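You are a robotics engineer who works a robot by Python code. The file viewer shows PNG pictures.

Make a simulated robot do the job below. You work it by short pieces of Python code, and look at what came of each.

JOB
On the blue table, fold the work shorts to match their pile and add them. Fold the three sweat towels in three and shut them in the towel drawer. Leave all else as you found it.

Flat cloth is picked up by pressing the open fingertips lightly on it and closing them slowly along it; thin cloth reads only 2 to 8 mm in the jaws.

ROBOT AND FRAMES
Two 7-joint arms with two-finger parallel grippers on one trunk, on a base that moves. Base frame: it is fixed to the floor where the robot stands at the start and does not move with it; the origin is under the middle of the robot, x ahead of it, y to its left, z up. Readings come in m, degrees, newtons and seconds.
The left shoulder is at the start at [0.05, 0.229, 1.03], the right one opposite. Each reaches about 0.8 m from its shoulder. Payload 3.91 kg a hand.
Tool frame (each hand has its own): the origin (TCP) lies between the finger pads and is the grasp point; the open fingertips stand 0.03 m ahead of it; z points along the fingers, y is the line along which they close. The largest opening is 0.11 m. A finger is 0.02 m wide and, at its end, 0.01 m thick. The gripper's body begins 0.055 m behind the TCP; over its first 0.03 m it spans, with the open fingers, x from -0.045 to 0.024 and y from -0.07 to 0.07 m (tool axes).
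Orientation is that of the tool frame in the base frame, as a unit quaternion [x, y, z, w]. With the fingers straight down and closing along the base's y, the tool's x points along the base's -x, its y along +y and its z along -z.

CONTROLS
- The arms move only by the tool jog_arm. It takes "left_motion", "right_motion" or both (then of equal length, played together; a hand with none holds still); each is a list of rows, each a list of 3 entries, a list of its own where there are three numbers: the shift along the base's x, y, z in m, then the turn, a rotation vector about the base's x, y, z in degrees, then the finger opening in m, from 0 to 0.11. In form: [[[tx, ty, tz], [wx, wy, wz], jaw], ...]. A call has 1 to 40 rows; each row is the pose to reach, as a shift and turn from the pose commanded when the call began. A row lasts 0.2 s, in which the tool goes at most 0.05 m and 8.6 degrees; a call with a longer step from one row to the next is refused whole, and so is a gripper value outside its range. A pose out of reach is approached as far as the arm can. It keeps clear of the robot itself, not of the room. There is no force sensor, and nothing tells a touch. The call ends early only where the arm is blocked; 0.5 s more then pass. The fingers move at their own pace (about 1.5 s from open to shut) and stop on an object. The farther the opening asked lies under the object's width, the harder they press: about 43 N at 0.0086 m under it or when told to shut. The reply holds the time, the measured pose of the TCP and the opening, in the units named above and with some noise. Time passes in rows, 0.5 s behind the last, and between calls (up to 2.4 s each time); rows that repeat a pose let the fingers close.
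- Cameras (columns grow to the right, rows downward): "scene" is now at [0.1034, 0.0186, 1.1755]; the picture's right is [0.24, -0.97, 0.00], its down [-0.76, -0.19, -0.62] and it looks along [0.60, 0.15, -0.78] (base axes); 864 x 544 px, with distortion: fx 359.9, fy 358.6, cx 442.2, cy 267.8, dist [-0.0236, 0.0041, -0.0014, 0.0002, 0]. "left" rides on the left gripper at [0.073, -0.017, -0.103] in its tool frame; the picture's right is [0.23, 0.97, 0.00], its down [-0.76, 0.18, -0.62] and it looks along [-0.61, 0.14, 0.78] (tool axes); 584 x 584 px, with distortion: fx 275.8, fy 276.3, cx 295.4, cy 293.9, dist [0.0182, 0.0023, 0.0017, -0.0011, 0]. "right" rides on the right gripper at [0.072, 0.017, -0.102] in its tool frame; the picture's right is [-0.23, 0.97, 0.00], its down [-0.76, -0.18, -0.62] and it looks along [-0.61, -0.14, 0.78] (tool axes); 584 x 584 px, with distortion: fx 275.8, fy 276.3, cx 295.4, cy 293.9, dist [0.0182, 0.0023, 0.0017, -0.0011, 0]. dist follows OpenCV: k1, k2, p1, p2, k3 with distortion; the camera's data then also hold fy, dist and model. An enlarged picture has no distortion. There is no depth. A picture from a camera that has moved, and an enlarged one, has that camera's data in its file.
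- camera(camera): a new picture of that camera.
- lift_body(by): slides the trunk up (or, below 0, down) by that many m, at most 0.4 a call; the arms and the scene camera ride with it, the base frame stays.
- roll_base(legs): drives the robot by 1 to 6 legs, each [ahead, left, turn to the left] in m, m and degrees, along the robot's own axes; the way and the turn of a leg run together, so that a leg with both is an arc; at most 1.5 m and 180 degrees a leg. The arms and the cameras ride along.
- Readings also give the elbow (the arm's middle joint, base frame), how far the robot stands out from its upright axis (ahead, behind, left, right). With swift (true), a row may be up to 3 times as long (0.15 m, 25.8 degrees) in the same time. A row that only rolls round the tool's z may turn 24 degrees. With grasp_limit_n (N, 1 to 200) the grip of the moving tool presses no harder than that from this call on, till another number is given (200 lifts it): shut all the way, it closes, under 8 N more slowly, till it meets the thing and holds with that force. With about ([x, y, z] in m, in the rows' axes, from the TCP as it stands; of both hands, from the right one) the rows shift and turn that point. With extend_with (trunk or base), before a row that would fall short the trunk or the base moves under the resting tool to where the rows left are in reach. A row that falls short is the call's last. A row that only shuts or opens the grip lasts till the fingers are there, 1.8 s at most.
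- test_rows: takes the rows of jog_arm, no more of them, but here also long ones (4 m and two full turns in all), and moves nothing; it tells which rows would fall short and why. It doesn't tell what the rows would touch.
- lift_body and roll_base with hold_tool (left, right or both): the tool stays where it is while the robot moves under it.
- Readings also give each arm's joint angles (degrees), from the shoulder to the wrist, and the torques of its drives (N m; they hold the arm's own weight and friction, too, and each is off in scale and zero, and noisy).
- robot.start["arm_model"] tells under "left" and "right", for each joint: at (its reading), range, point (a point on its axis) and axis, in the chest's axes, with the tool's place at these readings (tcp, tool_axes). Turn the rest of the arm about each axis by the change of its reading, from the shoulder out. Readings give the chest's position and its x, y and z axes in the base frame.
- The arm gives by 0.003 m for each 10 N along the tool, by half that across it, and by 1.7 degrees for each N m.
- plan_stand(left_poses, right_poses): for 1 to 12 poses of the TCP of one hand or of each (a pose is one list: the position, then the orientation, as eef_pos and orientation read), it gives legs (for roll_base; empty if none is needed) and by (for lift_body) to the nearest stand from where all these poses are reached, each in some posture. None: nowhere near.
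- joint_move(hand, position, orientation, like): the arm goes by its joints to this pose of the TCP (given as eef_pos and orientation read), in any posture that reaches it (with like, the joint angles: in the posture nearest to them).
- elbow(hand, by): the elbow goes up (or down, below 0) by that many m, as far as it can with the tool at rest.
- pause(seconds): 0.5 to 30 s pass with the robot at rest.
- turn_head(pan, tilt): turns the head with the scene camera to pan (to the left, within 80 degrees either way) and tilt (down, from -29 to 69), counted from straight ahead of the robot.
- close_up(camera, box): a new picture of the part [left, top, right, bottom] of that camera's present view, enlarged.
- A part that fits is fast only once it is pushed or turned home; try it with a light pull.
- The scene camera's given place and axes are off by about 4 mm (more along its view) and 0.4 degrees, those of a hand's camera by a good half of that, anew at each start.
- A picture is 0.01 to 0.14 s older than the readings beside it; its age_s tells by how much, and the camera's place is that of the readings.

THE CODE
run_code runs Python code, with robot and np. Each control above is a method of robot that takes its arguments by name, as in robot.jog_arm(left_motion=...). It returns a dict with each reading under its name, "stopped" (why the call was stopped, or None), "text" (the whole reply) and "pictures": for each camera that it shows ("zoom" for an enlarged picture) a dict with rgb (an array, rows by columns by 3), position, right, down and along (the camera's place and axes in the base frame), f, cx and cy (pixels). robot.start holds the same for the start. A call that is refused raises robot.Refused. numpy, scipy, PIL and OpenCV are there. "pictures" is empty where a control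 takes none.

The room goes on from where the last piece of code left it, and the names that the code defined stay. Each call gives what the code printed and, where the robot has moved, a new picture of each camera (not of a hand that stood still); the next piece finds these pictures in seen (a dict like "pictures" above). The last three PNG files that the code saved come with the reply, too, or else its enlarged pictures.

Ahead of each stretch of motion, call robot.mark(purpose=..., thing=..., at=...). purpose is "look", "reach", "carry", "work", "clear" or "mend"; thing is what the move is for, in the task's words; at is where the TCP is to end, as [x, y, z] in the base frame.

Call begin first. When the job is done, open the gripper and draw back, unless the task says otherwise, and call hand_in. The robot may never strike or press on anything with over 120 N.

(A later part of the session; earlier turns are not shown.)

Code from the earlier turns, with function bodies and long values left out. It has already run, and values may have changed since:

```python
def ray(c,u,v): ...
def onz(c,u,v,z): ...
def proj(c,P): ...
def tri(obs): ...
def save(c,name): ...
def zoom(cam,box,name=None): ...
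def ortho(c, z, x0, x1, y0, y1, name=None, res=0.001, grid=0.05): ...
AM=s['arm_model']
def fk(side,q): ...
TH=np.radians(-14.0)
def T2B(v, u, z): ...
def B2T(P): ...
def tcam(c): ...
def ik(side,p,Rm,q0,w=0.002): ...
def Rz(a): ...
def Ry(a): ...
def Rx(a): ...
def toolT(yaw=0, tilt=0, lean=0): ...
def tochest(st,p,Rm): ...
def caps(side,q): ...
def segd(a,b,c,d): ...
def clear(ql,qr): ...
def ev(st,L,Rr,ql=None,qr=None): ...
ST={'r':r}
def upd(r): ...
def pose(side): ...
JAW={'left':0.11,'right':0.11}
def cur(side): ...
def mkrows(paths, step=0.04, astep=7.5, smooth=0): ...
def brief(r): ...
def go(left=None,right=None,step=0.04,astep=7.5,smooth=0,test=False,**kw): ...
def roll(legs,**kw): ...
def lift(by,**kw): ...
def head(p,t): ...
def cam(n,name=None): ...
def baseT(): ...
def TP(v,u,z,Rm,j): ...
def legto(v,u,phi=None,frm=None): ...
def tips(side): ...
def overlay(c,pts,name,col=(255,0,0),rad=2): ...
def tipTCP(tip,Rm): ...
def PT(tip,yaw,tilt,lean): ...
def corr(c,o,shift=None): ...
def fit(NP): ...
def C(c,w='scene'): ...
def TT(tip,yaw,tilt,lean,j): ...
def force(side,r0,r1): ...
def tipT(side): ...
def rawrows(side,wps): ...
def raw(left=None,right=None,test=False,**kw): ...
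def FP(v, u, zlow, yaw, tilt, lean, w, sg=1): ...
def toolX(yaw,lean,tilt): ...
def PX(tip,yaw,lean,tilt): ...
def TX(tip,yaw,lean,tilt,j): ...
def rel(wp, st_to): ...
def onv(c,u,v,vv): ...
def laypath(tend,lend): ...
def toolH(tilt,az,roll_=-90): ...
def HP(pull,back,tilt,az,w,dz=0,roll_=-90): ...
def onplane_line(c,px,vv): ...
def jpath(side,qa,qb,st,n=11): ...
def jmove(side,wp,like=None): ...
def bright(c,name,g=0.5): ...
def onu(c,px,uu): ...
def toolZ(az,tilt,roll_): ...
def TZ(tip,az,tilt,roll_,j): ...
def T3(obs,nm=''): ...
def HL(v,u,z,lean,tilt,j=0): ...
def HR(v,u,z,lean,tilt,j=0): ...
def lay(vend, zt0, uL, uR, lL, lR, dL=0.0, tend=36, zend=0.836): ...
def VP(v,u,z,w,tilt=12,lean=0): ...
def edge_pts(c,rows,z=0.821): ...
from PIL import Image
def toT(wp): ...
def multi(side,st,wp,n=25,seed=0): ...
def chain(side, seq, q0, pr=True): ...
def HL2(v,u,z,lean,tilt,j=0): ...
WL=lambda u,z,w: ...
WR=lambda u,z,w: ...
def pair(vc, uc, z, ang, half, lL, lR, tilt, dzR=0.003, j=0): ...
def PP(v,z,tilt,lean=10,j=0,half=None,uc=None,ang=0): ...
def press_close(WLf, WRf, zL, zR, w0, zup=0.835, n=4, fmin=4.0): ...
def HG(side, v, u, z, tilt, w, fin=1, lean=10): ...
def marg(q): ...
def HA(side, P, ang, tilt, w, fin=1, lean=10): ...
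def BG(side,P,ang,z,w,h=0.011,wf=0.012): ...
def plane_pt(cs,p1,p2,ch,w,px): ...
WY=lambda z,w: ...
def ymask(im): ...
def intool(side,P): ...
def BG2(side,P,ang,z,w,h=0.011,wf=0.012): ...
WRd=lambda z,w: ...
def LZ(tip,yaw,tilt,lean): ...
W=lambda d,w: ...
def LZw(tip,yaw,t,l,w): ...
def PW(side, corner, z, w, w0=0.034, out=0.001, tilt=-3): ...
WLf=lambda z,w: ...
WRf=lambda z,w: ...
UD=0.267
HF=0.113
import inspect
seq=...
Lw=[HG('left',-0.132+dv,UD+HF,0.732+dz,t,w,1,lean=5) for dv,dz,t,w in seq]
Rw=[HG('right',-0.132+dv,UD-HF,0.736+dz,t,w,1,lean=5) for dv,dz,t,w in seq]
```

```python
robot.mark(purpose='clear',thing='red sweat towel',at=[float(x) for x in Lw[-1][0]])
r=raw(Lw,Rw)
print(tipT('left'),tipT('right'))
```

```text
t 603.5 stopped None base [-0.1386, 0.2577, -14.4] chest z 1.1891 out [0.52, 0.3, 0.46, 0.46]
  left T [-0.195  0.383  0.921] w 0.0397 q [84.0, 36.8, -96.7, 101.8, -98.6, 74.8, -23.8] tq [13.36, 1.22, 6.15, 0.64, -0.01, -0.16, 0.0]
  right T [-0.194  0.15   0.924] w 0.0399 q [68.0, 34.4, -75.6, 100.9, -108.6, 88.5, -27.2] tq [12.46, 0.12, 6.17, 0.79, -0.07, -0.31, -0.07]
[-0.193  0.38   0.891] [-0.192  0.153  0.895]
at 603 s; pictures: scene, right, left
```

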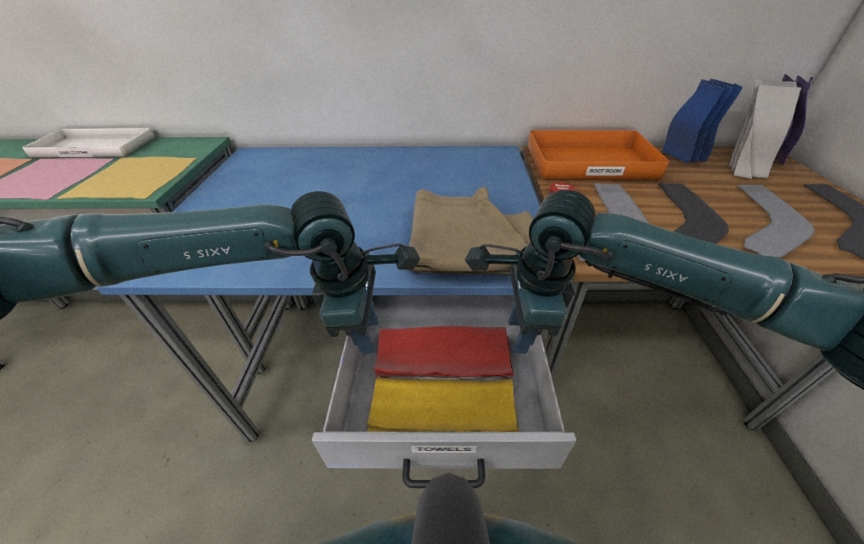

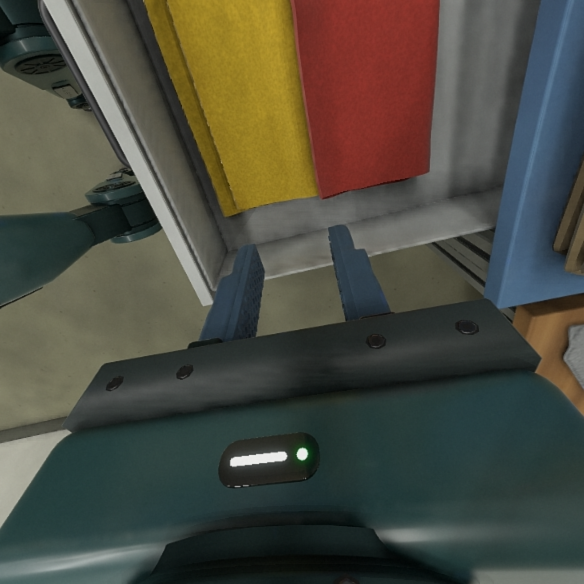

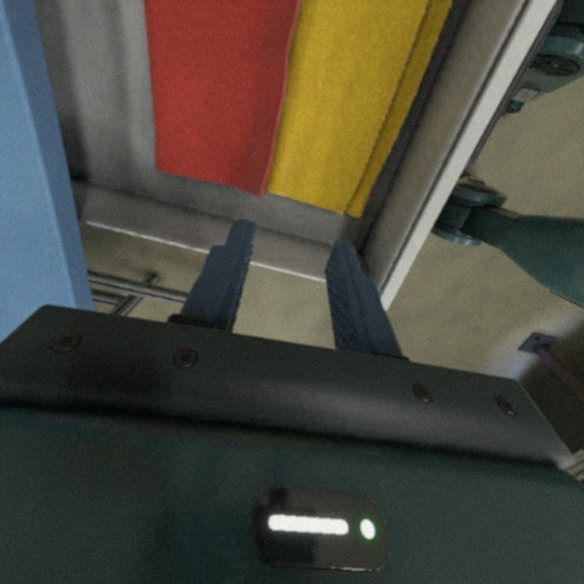

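```python
z1=zoom('scene',[340,300,550,450],'z1.png')
cs=cam('scene');cl=cam('left');cr=cam('right')
a=ortho(tcam(z1),0.725,-0.33,0.02,0.05,0.49,res=0.0007)
b=ortho(tcam(cl),0.725,-0.33,0.02,0.05,0.49,res=0.0007)
c=ortho(tcam(cr),0.725,-0.33,0.02,0.05,0.49,res=0.0007)
Image.fromarray(a).save('a.png');Image.fromarray(np.hstack([b,c])).save('b.png')
```

```text
at 603 s; pictures: z1.png, a.png, b.png
```

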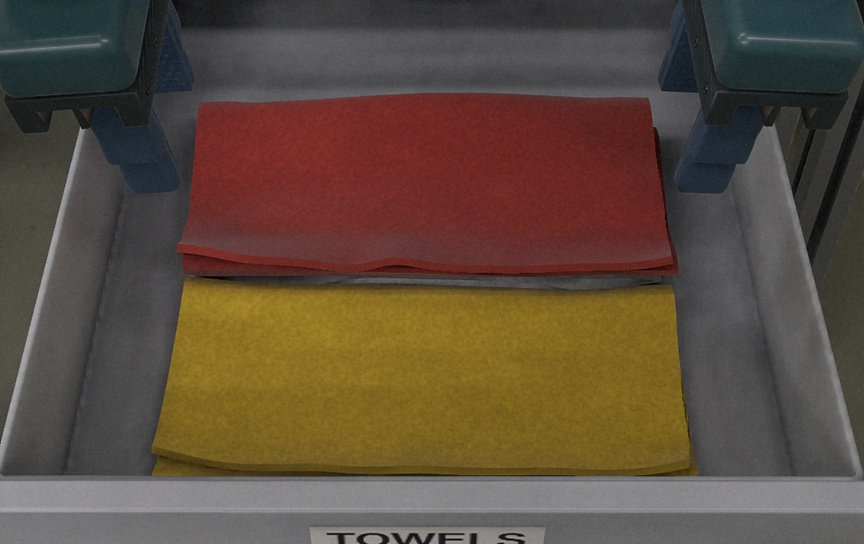

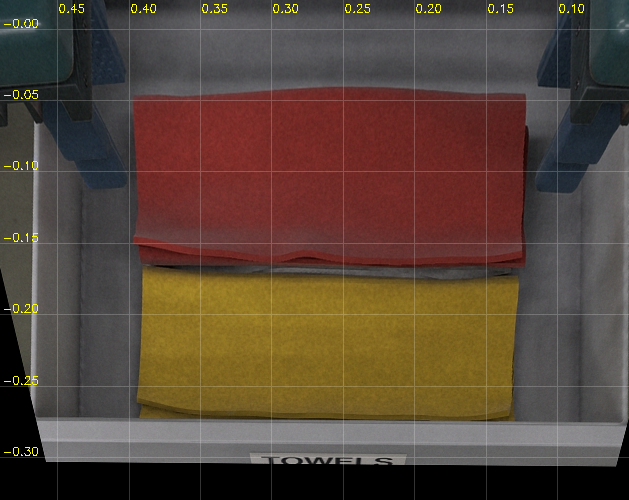

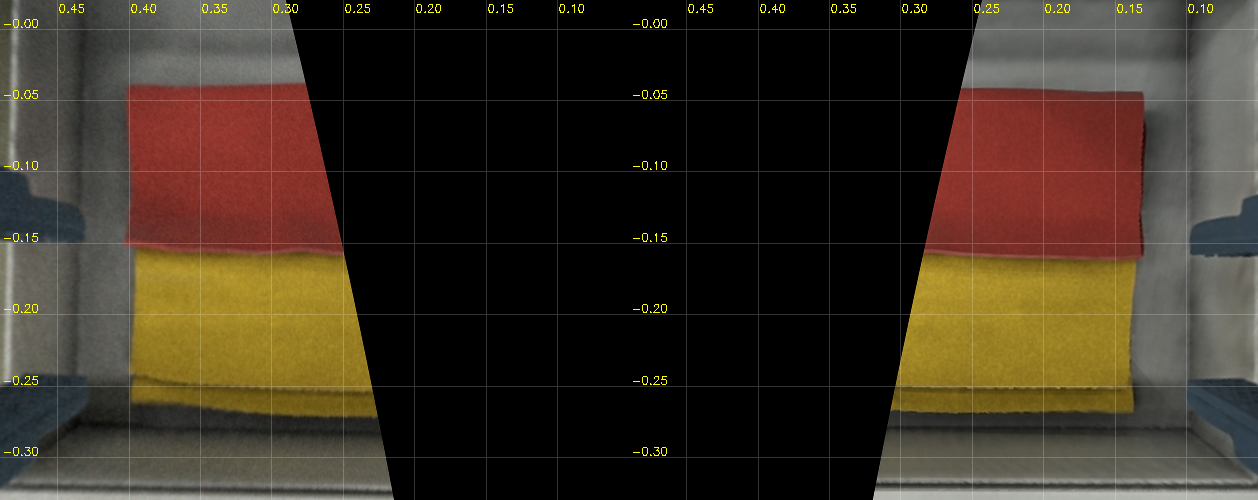

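```python
z2=zoom('scene',[290,380,600,544])
a=ortho(tcam(z2),0.787,-0.40,-0.24,0.03,0.51,res=0.0005,grid=0.02)
b=ortho(tcam(cl),0.787,-0.36,0.04,0.27,0.55,res=0.0007,grid=0.02)
c=ortho(tcam(cr),0.787,-0.36,0.04,-0.01,0.27,res=0.0007,grid=0.02)
Image.fromarray(a).save('a.png');Image.fromarray(np.hstack([b,c])).save('b.png')
def PF(side,v,u,z,t,w=0,lean=5):
    # outer tip edge of the far finger at (v,u,z)
    return HG(side,v-0.01*np.cos(np.radians(t)),u,z-0.01*np.sin(np.radians(t)),t,w,1,lean=lean)
st=(*baseT(),1.189)
for side,u in (('right',0.17),('left',0.365)):
    seq=[PF(side,-0.29,u,0.86,10),PF(side,-0.33,u,0.81,18),PF(side,-0.33,u,0.76,20),PF(side,-0.25,u,0.758,28),PF(side,-0.15,u,0.755,40),PF(side,-0.07,u,0.752,50),PF(side,0.0,u,0.75,58)]
    chain(side,[(st,w) for w in seq],ST['r'][side+'_joint angles'])
    go(**{side:seq},test=True)
```

```text
right [  58.   39.  -81.  126. -126.   88.   -7.] e 0.0 0.0 margin 18 elbow [ 0.27 -0.41 -0.13]
right [  49.   40.  -90.  131. -149.   86.    0.] e 0.0 0.0 margin 13 elbow [ 0.24 -0.41 -0.16]
right [  44.   40.  -95.  125. -159.   79.    1.] e 0.0 0.0 margin 5 elbow [ 0.22 -0.41 -0.18]
right [  48.   37.  -93.  115. -161.   72.   -2.] e 0.0 0.0 margin 3 elbow [ 0.24 -0.4  -0.17]
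right [  85.   17. -140.   99. -163.   52.   40.] e 0.0 0.0 margin 1 elbow [ 0.35 -0.31 -0.04]
right [  84.    7. -146.   81. -163.   46.   46.] e 0.004 3.4 margin 1 elbow [ 0.36 -0.26 -0.05]
right [  78.    2. -146.   60. -163.   39.   44.] e 0.006 5.8 margin 1 elbow [ 0.35 -0.23 -0.08]
right hand would fall short: row 12, 13, 14, 15 (row 12: joint 3, 5 at its end (1 is at the shoulder); short by 0.021 m and 3.0 degrees; another posture of the arm reaches the last pose; with extend_with the robot looks for a place from which the rows are in reach)
left [  77.   40. -101.  127. -120.   76.    1.] e 0.0 0.0 margin 17 elbow [ 0.29  0.41 -0.06]
left [  66.   39. -108.  132. -146.   78.   13.] e 0.0 0.0 margin 12 elbow [ 0.28  0.41 -0.11]
left [  60.   38. -112.  125. -155.   74.   14.] e 0.0 0.0 margin 9 elbow [ 0.27  0.4  -0.13]
left [  63.   36. -111.  115. -158.   67.   11.] e 0.0 0.0 margin 6 elbow [ 0.28  0.4  -0.13]
left [  88.   13. -146.   99. -163.   51.   48.] e 0.0 0.1 margin 1 elbow [ 0.35  0.29 -0.03]
left [  84.    8. -146.   82. -163.   47.   46.] e 0.004 3.6 margin 1 elbow [ 0.36  0.26 -0.05]
left [  78.    3. -146.   61. -163.   40.   44.] e 0.006 6.0 margin 1 elbow [ 0.35  0.23 -0.08]
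left hand would fall short: row 11, 12, 13, 14 (row 11: joint 3, 5 at its end (1 is at the shoulder); short by 0.02 m and 3.0 degrees; another posture of the arm reaches the last pose; with extend_with the robot looks for a place from which the rows are in reach)
at 603 s; pictures: scene, a.png, b.png
```

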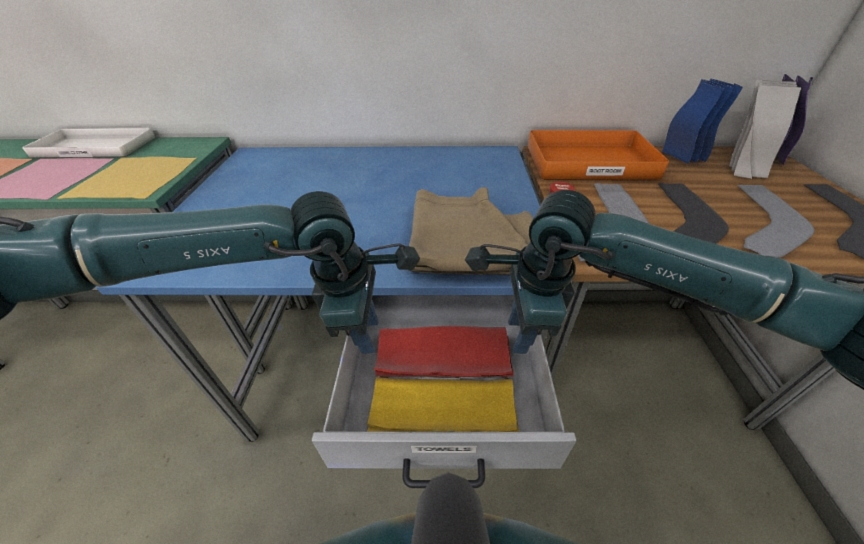

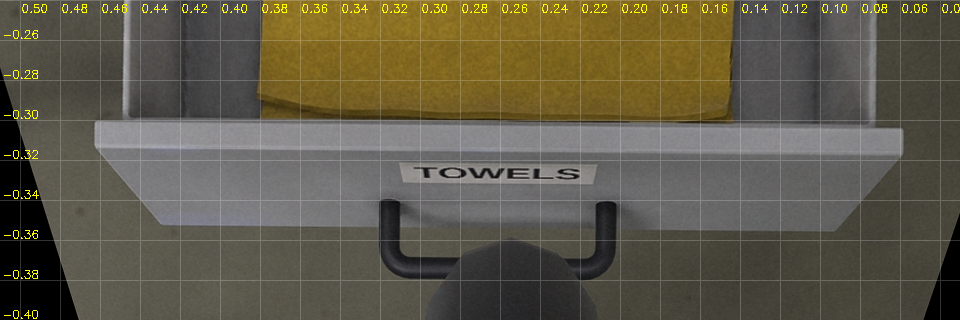

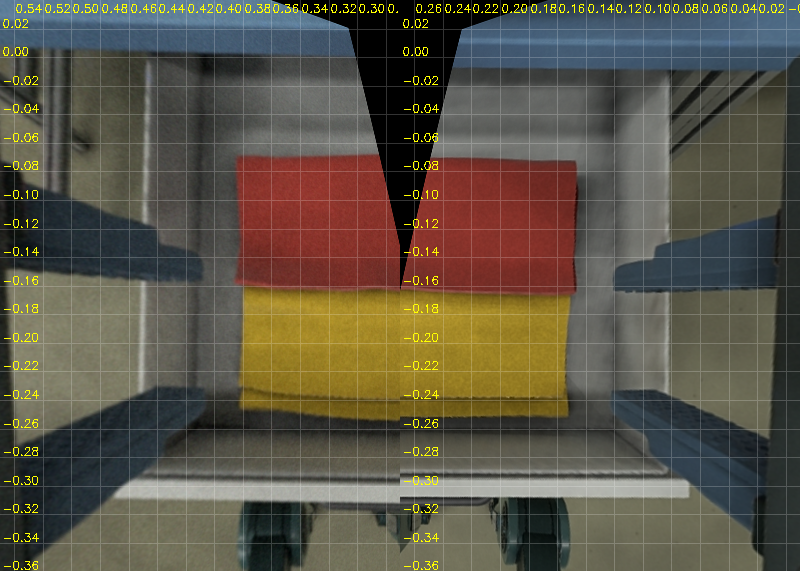

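```python
def gpts(side):
    P=[]
    for x in(-0.01,0.01):
        for y,zs in((0.012,(0.03,0.012)),(0.02,(0.01,-0.02,-0.055))):
            for z in zs:
                P+=[[x,y,z],[x,-y,z]]
    nf=len(P)
    for x in np.linspace(-0.045,0.024,4):
        for y in np.linspace(-0.075,0.075,7):
            for z in(-0.055,-0.085,-0.12): P.append([x,y,z])
    for a in np.linspace(0,2*np.pi,10,endpoint=False):
        for z in(-0.15,-0.19,-0.23): P.append([0.05*np.cos(a),0.05*np.sin(a),z])
    cy=0.017 if side=='right' else -0.017
    for d in np.array([[1,0,0],[0,1,0],[0,-1,0],[0,0,1],[0,0,-1],[.7,0,.7],[.7,0,-.7],[.7,.7,0],[.7,-.7,0]]): P.append(np.array([0.08,cy,-0.112])+0.03*d)
    return np.array(P),nf
def boxd(P,lo,hi): return np.linalg.norm(np.maximum(np.maximum(np.array(lo)-P,P-np.array(hi)),0),axis=1).min()
def pushwp(side,vf,u,z,az,t,ro,w=0):
    Rm=toolZ(az,t,ro);G,nf=gpts(side);Q=(G-[0,0,0.03])@Rm.T
    tipv=Q[[0,1,10,11]][:,0].max()
    tip=np.array([vf-tipv,u,z]);Q=Q+tip
    dtab=boxd(Q,[-0.005,0,0.788],[0.7,1,0.82]);dsh=boxd(Q[nf:],[0.005,0.03,0.82],[0.3,0.35,0.895])
    dfr=boxd(Q[nf:],[vf,0.06,0.677],[vf+0.3,0.47,0.788]);dh=boxd(Q,[vf-0.045,0.2,0.712],[vf,0.33,0.728])
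    return TP(*tipTCP(tip,Rm),Rm,w),(dtab,dsh,dfr,dh)
lo,hi=np.array(AM['right']['range']).T
st=(*baseT(),1.189);res=[]
for side,sg,u in(('right',1,0.17),('left',-1,0.365)):
  for ro in(-150,-120,-90,-60,-30,0):
    for az in(0,25,45):
      for tE in(45,55):
        q=np.array(ST['r'][side+'_joint angles']);mm=1e9;ee=0;tr=0;cl_=[]
        for vf,z,t in((-0.30,0.85,14),(-0.325,0.76,22),(-0.23,0.758,22+(tE-22)*.3),(-0.12,0.754,22+(tE-22)*.65),(0,0.75,tE)):
            wp,c_=pushwp(side,vf,u,z,az*sg,t,ro*sg);p,Rm=tochest(st,*toT(wp));q0=q
            q,e,a=ik(side,p,Rm,q)
            mm=min(mm,np.min(q-lo),np.min(hi-q));ee=max(ee,e+a*0.002);tr+=np.abs(q-q0).max();cl_.append(c_)
        cl_=np.array(cl_)[1:].min(0)
        if ee<0.002: res.append((mm,side,ro,az,tE,round(tr),cl_.round(3),q.round()))
for r_ in sorted(res,key=lambda x:-x[0])[:40]: print(round(r_[0]),*r_[1:])
```

```text
14 right -60 45 45 166 [0.009 0.012 0.019 0.031] [  54.   22.  -76.   52.  -93.   27. -151.]
14 right -60 45 55 153 [0.011 0.026 0.02  0.032] [  69.   21. -121.   52. -141.  -12.  -69.]
14 right -30 45 55 181 [0.    0.017 0.012 0.028] [  69.   22. -119.   53. -143.  -11.  -99.]
13 right -120 45 45 133 [0.005 0.    0.029 0.029] [ 51.  22. -71.  54. -99.  29. -90.]
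13 right -120 45 55 162 [0.003 0.    0.028 0.028] [  42.   22.  -57.   53.  -90.   25. -111.]
13 right -90 45 45 138 [0.01  0.    0.032 0.032] [  53.   23.  -74.   54.  -96.   28. -120.]
13 right -90 45 55 128 [0.011 0.004 0.031 0.03 ] [  69.   22. -120.   53. -140.  -11.  -41.]
13 right -150 45 45 135 [0.    0.    0.019 0.03 ] [  50.   21.  -66.   53. -101.   31.  -62.]
13 right -150 45 55 161 [0.    0.003 0.01  0.03 ] [ 42.  20. -54.  52. -91.  26. -82.]
13 right 0 45 55 209 [0.    0.    0.014 0.029] [  68.   23. -118.   53. -146.  -11. -127.]
13 left -150 45 45 158 [0.    0.053 0.019 0.033] [ 55.  25. -79.  54. -92.  25. -59.]
13 left -150 45 55 141 [0.    0.072 0.012 0.033] [  68.   24. -118.   53. -143.  -11.   22.]
13 left -120 45 45 152 [0.005 0.033 0.029 0.033] [ 56.  25. -82.  55. -91.  24. -88.]
13 left -120 45 55 130 [0.003 0.051 0.028 0.032] [  68.   24. -117.   55. -146.  -10.   -8.]
13 left -60 45 45 186 [0.009 0.019 0.019 0.034] [  57.   25.  -84.   54.  -87.   23. -150.]
13 left -60 45 55 151 [0.011 0.039 0.021 0.035] [  67.   24. -116.   53. -151.  -11.  -63.]
12 left -90 45 45 160 [0.01  0.031 0.032 0.037] [  57.   25.  -84.   55.  -89.   23. -118.]
12 left -90 45 55 132 [0.011 0.049 0.031 0.035] [  67.   24. -116.   54. -149.  -10.  -35.]
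12 left 0 0 45 139 [0.019 0.04  0.063 0.027] [  74.   12. -124.   63. -151.   40.  -78.]
10 left -30 0 45 116 [0.012 0.021 0.064 0.028] [  72.   14. -119.   64. -153.   42.  -51.]
9 left -30 45 55 178 [0.    0.06  0.013 0.032] [  67.   25. -114.   54. -155.  -10.  -91.]
9 left -60 0 45 116 [0.009 0.022 0.064 0.033] [  70.   15. -114.   64. -155.   43.  -24.]
8 left -30 25 45 144 [0.014 0.036 0.034 0.03 ] [  73.   21. -119.   63. -151.   17.  -74.]
8 left 0 45 45 203 [0.    0.052 0.016 0.035] [  80.   17. -139.   55. -144.  -10. -109.]
8 right -30 25 45 148 [0.014 0.031 0.034 0.026] [  65.   22. -104.   62. -143.   21.  -95.]
8 right 0 25 45 175 [0.016 0.01  0.041 0.027] [  68.   22. -109.   63. -146.   20. -118.]
8 right 0 0 45 145 [0.019 0.04  0.063 0.023] [  66.   14. -107.   62. -156.   44.  -90.]
8 left -60 25 45 122 [0.01  0.021 0.049 0.033] [  71.   22. -115.   64. -149.   19.  -50.]
8 left -90 0 45 120 [0.01  0.021 0.063 0.028] [  67.   16. -109.   63. -156.   44.    2.]
7 left -90 25 45 121 [0.01  0.029 0.051 0.032] [  68.   23. -110.   64. -148.   20.  -25.]
7 left -120 25 45 125 [0.008 0.035 0.044 0.03 ] [  66.   24. -106.   64. -146.   21.   -1.]
7 left 0 25 45 170 [0.016 0.05  0.041 0.031] [  75.   20. -123.   64. -155.   17.  -97.]
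7 right -60 25 45 120 [0.01  0.014 0.049 0.03 ] [  62.   23.  -98.   63. -144.   23.  -70.]
6 left -150 25 45 152 [0.011 0.049 0.037 0.031] [  63.   25. -100.   64. -145.   23.   24.]
6 right -90 25 45 119 [0.01  0.004 0.051 0.028] [  60.   24.  -93.   63. -143.   25.  -45.]
6 left -30 45 45 176 [0.    0.044 0.014 0.032] [  80.   16. -141.   55. -139.  -10.  -82.]
6 right -120 25 45 118 [0.008 0.01  0.044 0.026] [  56.   23.  -87.   62. -142.   27.  -21.]
6 right -30 0 45 116 [0.012 0.021 0.064 0.025] [  64.   16. -103.   63. -158.   45.  -63.]
5 left -120 0 45 147 [0.009 0.038 0.064 0.027] [  65.   17. -104.   64. -159.   45.   28.]
4 right -150 25 45 142 [0.011 0.011 0.037 0.028] [  53.   23.  -80.   63. -143.   29.    4.]
at 603 s; pictures: none, as the robot has not moved
```

```python
UP=0.385
def PW(vf,z,t,ro=0,w=0.04): return pushwp('left',vf,UP,z,0,t,ro,w)[0]
app=[PW(-0.27,0.875,10,50),PW(-0.325,0.835,18,8),PW(-0.33,0.80,21,0),PW(-0.325,0.757,22)]
psh=[PW(-0.295,0.756,24),PW(-0.23,0.754,29),PW(-0.12,0.75,37),PW(-0.05,0.747,43),PW(-0.02,0.746,45)]
fin=[PW(0.003,0.746,45)]
print(np.round(toT(app[0])[1],2));print(np.round(Rz(-np.degrees(TH))@pose('left')[1],2))
chain('left',[(st,w) for w in app+psh+fin],ST['r']['left_joint angles'])
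go(left=app+psh+fin,test=True)
qr=ST['r']['right_joint angles']
print([round(clear(q,qr),3) for q in chain('left',[(st,w) for w in app+psh+fin],ST['r']['left_joint angles'],pr=False)])
```

```text
[[-0.63 -0.75  0.17]
 [-0.77  0.64 -0.  ]
 [-0.11 -0.13 -0.98]]
[[-0.01 -1.    0.07]
 [-1.    0.   -0.09]
 [ 0.09 -0.07 -0.99]]
left [  86.   39. -106.  125. -114.   76.  -40.] e 0.0 0.0 margin 19 elbow [ 0.3   0.41 -0.02]
left [  86.   35. -122.  135. -136.   75.  -60.] e 0.0 0.0 margin 9 elbow [ 0.31  0.39 -0.03]
left [  82.   31. -127.  132. -146.   75.  -62.] e 0.0 0.0 margin 12 elbow [ 0.32  0.38 -0.05]
left [  76.   30. -130.  125. -152.   72.  -61.] e 0.0 0.0 margin 12 elbow [ 0.32  0.37 -0.08]
left [  78.   30. -129.  122. -152.   69.  -63.] e 0.0 0.0 margin 12 elbow [ 0.32  0.37 -0.07]
left [  79.   28. -128.  113. -153.   64.  -66.] e 0.0 0.0 margin 11 elbow [ 0.32  0.36 -0.07]
left [  79.   24. -127.   93. -154.   53.  -70.] e 0.0 0.0 margin 10 elbow [ 0.33  0.34 -0.07]
left [  77.   19. -126.   78. -156.   46.  -72.] e 0.0 0.0 margin 8 elbow [ 0.34  0.32 -0.08]
left [  75.   17. -126.   70. -156.   42.  -73.] e 0.0 0.0 margin 8 elbow [ 0.34  0.3  -0.09]
left [  75.   14. -126.   63. -152.   38.  -76.] e 0.0 0.0 margin 12 elbow [ 0.34  0.29 -0.09]
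every row is in reach
[np.float64(0.1), np.float64(0.162), np.float64(0.186), np.float64(0.204), np.float64(0.189), np.float64(0.161), np.float64(0.131), np.float64(0.132), np.float64(0.137), np.float64(0.14)]
at 603 s; pictures: scene
```

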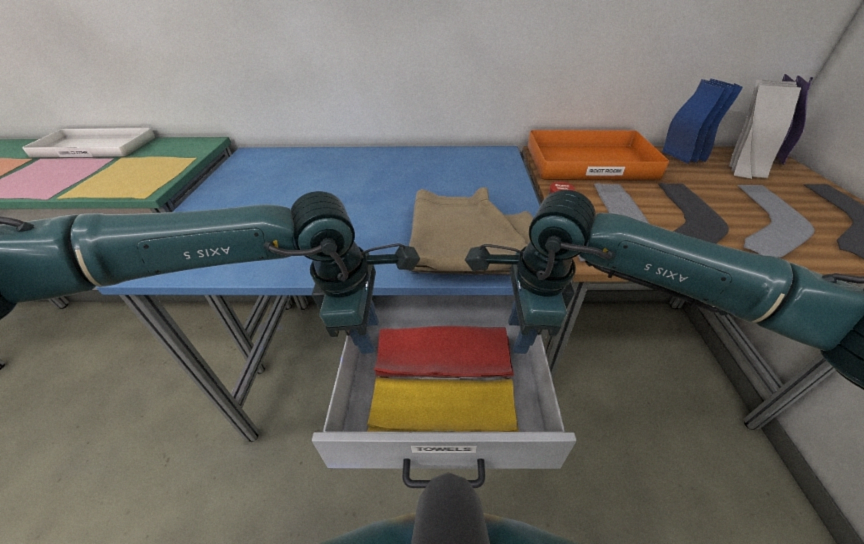

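```python
robot.mark(purpose='reach',thing='towel drawer',at=[float(x) for x in app[-1][0]])
r0=go(left=app,step=0.035,astep=8,smooth=1)
print(tipT('left'))
```

```text
t 606.5 stopped None base [-0.1386, 0.2577, -14.4] chest z 1.1893 out [0.52, 0.3, 0.44, 0.46]
  left T [-0.346  0.385  0.785] w 0.0397 q [74.4, 30.8, -127.9, 125.4, -153.0, 73.2, -62.4] tq [10.04, 1.37, 3.71, 3.07, -0.22, 0.07, 0.1]
  right T [-0.194  0.151  0.924] w 0.0399 q [68.0, 34.4, -75.6, 100.9, -108.7, 88.5, -27.2] tq [12.41, 0.28, 6.43, 0.96, -0.04, -0.24, -0.02]
[-0.334  0.385  0.757]
at 606 s; pictures: scene, left
```

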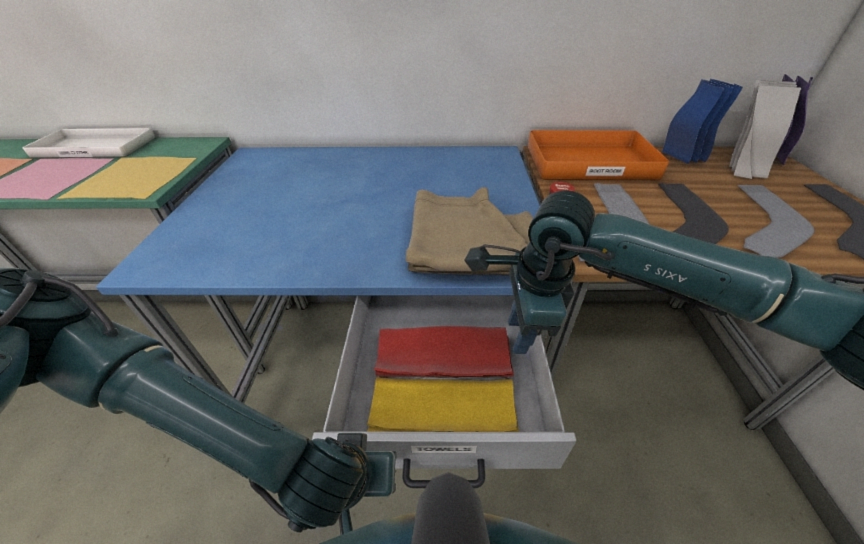

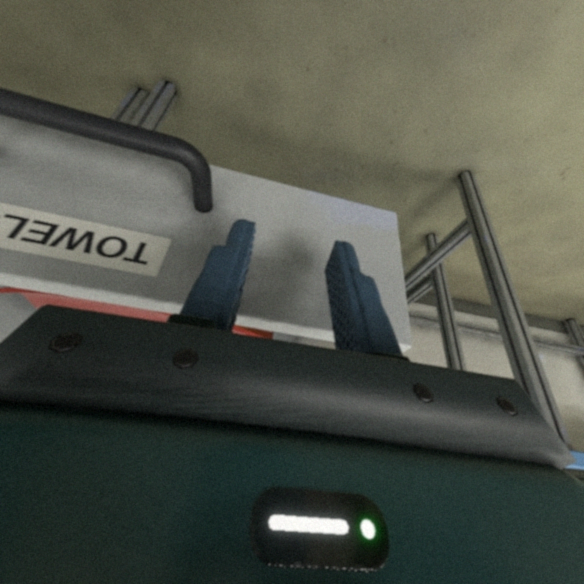

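```python
robot.mark(purpose='work',thing='towel drawer',at=[float(x) for x in fin[-1][0]])
r1=go(left=psh,step=[0.011,0.022,0.028,0.024,0.012],astep=6)
print(tipT('left'))
cl=cam('left')
zoom('scene',[320,240,580,400],'z1.png')
```

```text
t 610.1 stopped None base [-0.1386, 0.2577, -14.4] chest z 1.1904 out [0.64, 0.3, 0.38, 0.45]
  left T [-0.049  0.385  0.767] w 0.0397 q [74.2, 17.4, -123.4, 70.1, -156.7, 42.4, -74.6] tq [16.16, 0.88, 5.62, -0.86, -0.67, 0.29, 0.11]
  right T [-0.194  0.151  0.924] w 0.0399 q [67.9, 34.3, -75.7, 100.8, -108.7, 88.4, -27.2] tq [12.6, 0.86, 6.33, 0.98, 0.01, -0.18, -0.05]
[-0.028  0.385  0.746]
at 610 s; pictures: scene, left, z1.png
```

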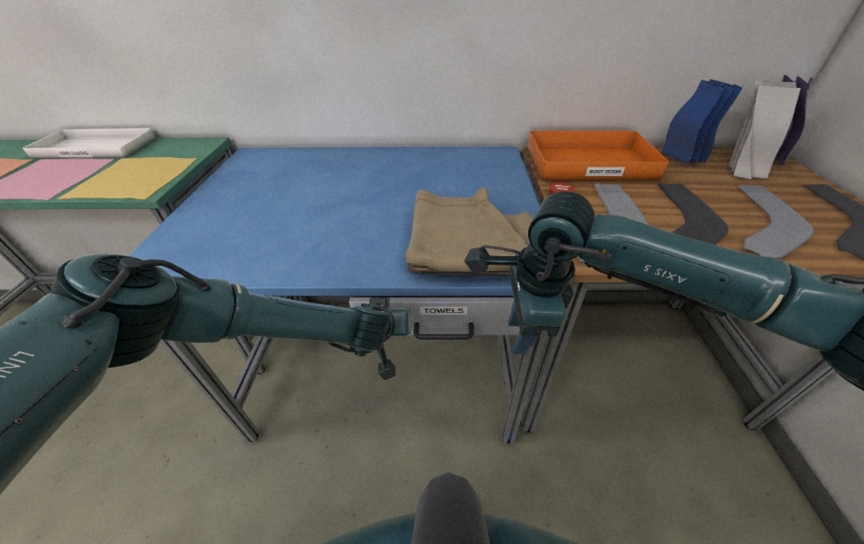

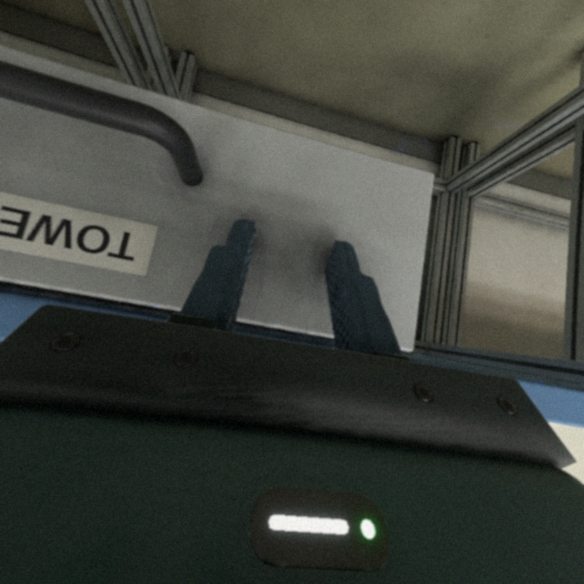

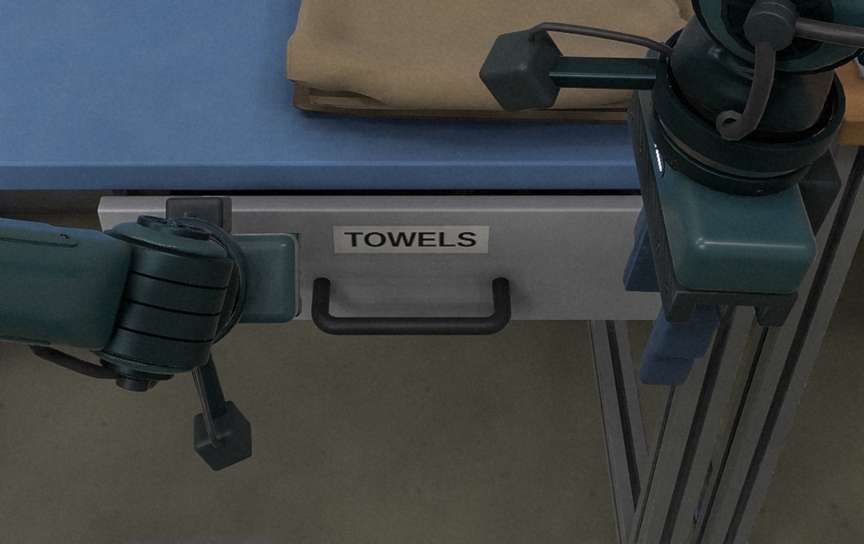

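```python
r2=go(left=[PW(0.003,0.746,45)],step=0.005)
print(tipT('left'),force('left',r1,r2))
zoom('scene',[320,240,580,400],'z1.png')
```

```text
t 611.4 stopped None base [-0.1387, 0.2578, -14.4] chest z 1.1906 out [0.66, 0.3, 0.37, 0.45]
  left T [-0.028  0.385  0.767] w 0.0395 q [73.9, 14.9, -123.5, 63.4, -152.8, 38.3, -78.3] tq [17.62, 0.34, 5.24, -3.35, -0.87, 0.22, 0.08]
  right T [-0.195  0.151  0.925] w 0.0399 q [67.9, 34.3, -75.7, 100.8, -108.7, 88.4, -27.2] tq [12.63, 0.6, 6.24, 0.97, -0.02, -0.22, 0.01]
[-0.007  0.385  0.746] [-9.9  1.   6.3]
at 611 s; pictures: scene, left, z1.png
```

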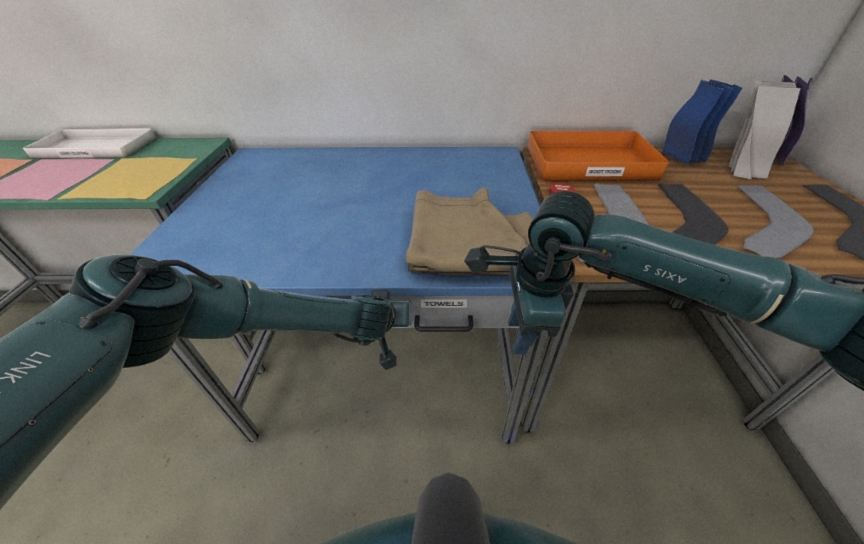

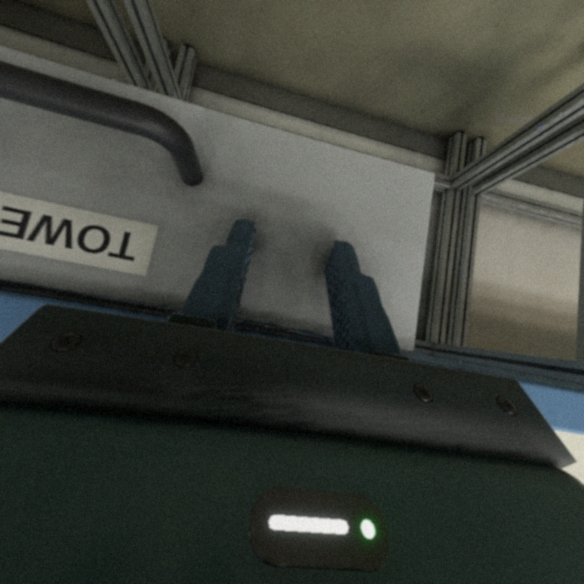

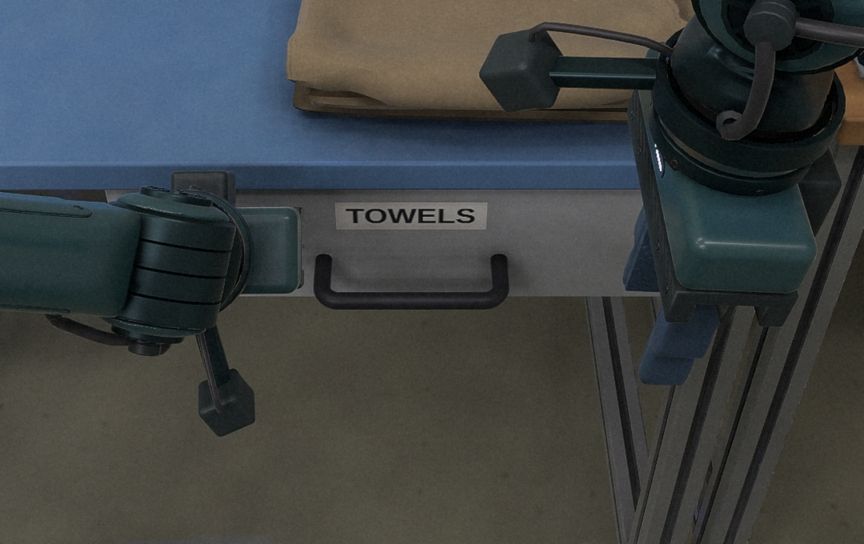

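```python
Lb=[pushwp('left',-0.06,UP,0.765,0,41,0,0.045)[0],pushwp('left',-0.22,UP+0.03,0.85,0,28,0,0.09)[0]]
pr_,Rr_=cur('right');pT=B2T(pr_)
Rb=[(T2B(pT[0]-0.015,pT[1]-0.01,pT[2]-0.005),Rr_,0.045),(T2B(pT[0]-0.07,pT[1]-0.04,pT[2]-0.03),Rr_,0.09)]
t_=go(Lb,Rb,test=True)
if 'every row' in t_['text']:
    robot.mark(purpose='clear',thing='towel drawer',at=[float(x) for x in Lb[-1][0]])
    go(Lb,Rb,step=0.032,smooth=1)
    print(tipT('left'),tipT('right'))
    zoom('scene',[320,240,580,400],'z1.png');zoom('scene',[380,165,580,300],'z2.png')
```

```text
every row is in reach
t 613.4 stopped None base [-0.1386, 0.2577, -14.4] chest z 1.19 out [0.45, 0.3, 0.48, 0.5]
  left T [-0.244  0.415  0.877] w 0.0899 q [93.3, 39.3, -125.3, 124.8, -139.5, 65.1, -76.1] tq [10.48, -0.02, 5.18, 1.06, -0.36, 0.16, 0.09]
  right T [-0.264  0.112  0.895] w 0.0903 q [61.4, 46.5, -77.4, 117.1, -112.7, 84.9, -22.4] tq [10.0, 2.18, 6.06, 1.41, -0.08, -0.03, 0.03]
[-0.23   0.415  0.85 ] [-0.262  0.114  0.865]
at 613 s; pictures: scene, right, left, z1.png, z2.png
```

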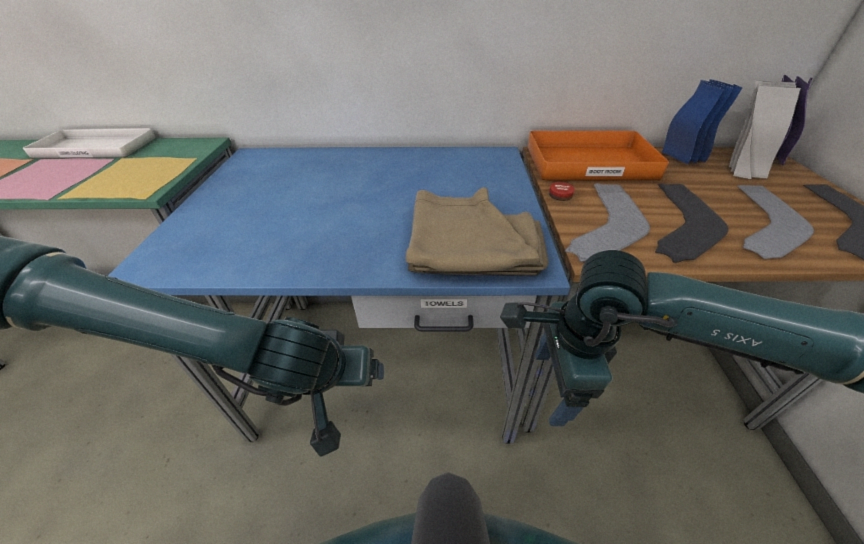

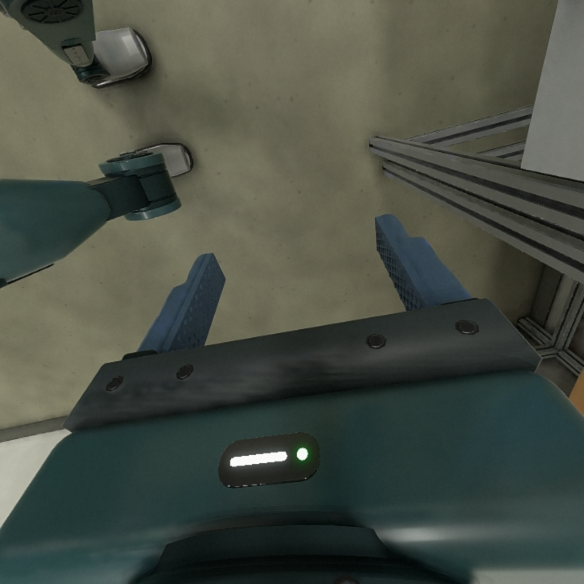

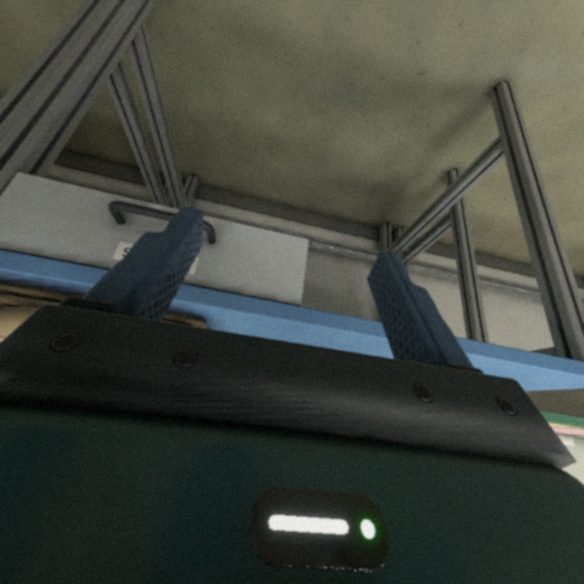

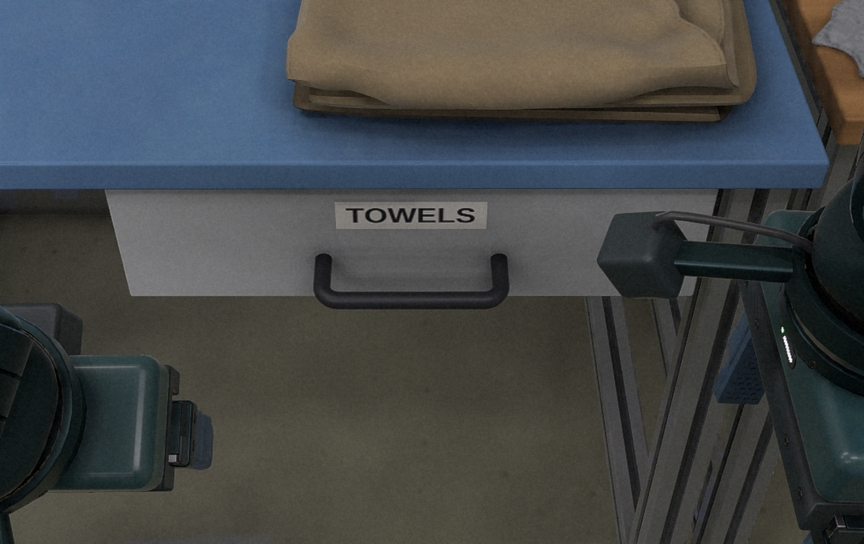

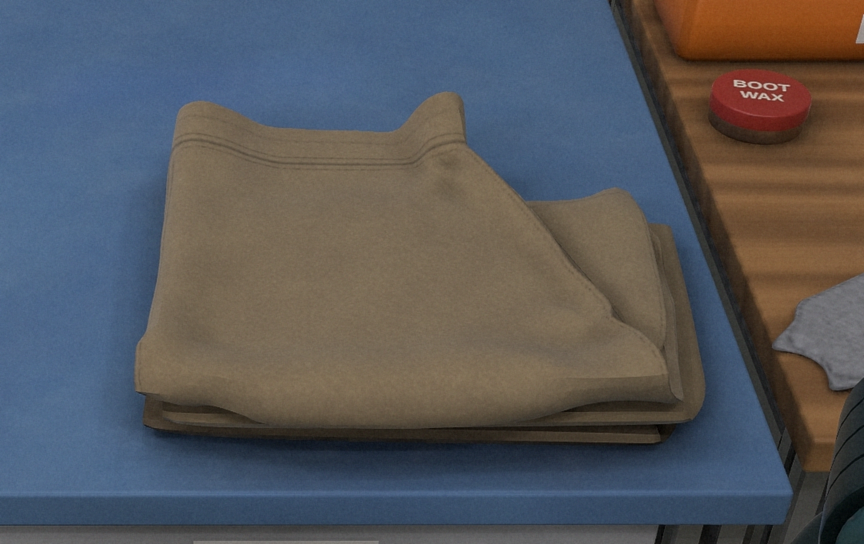

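Request:
hand_in()

```text
Handed in.
```

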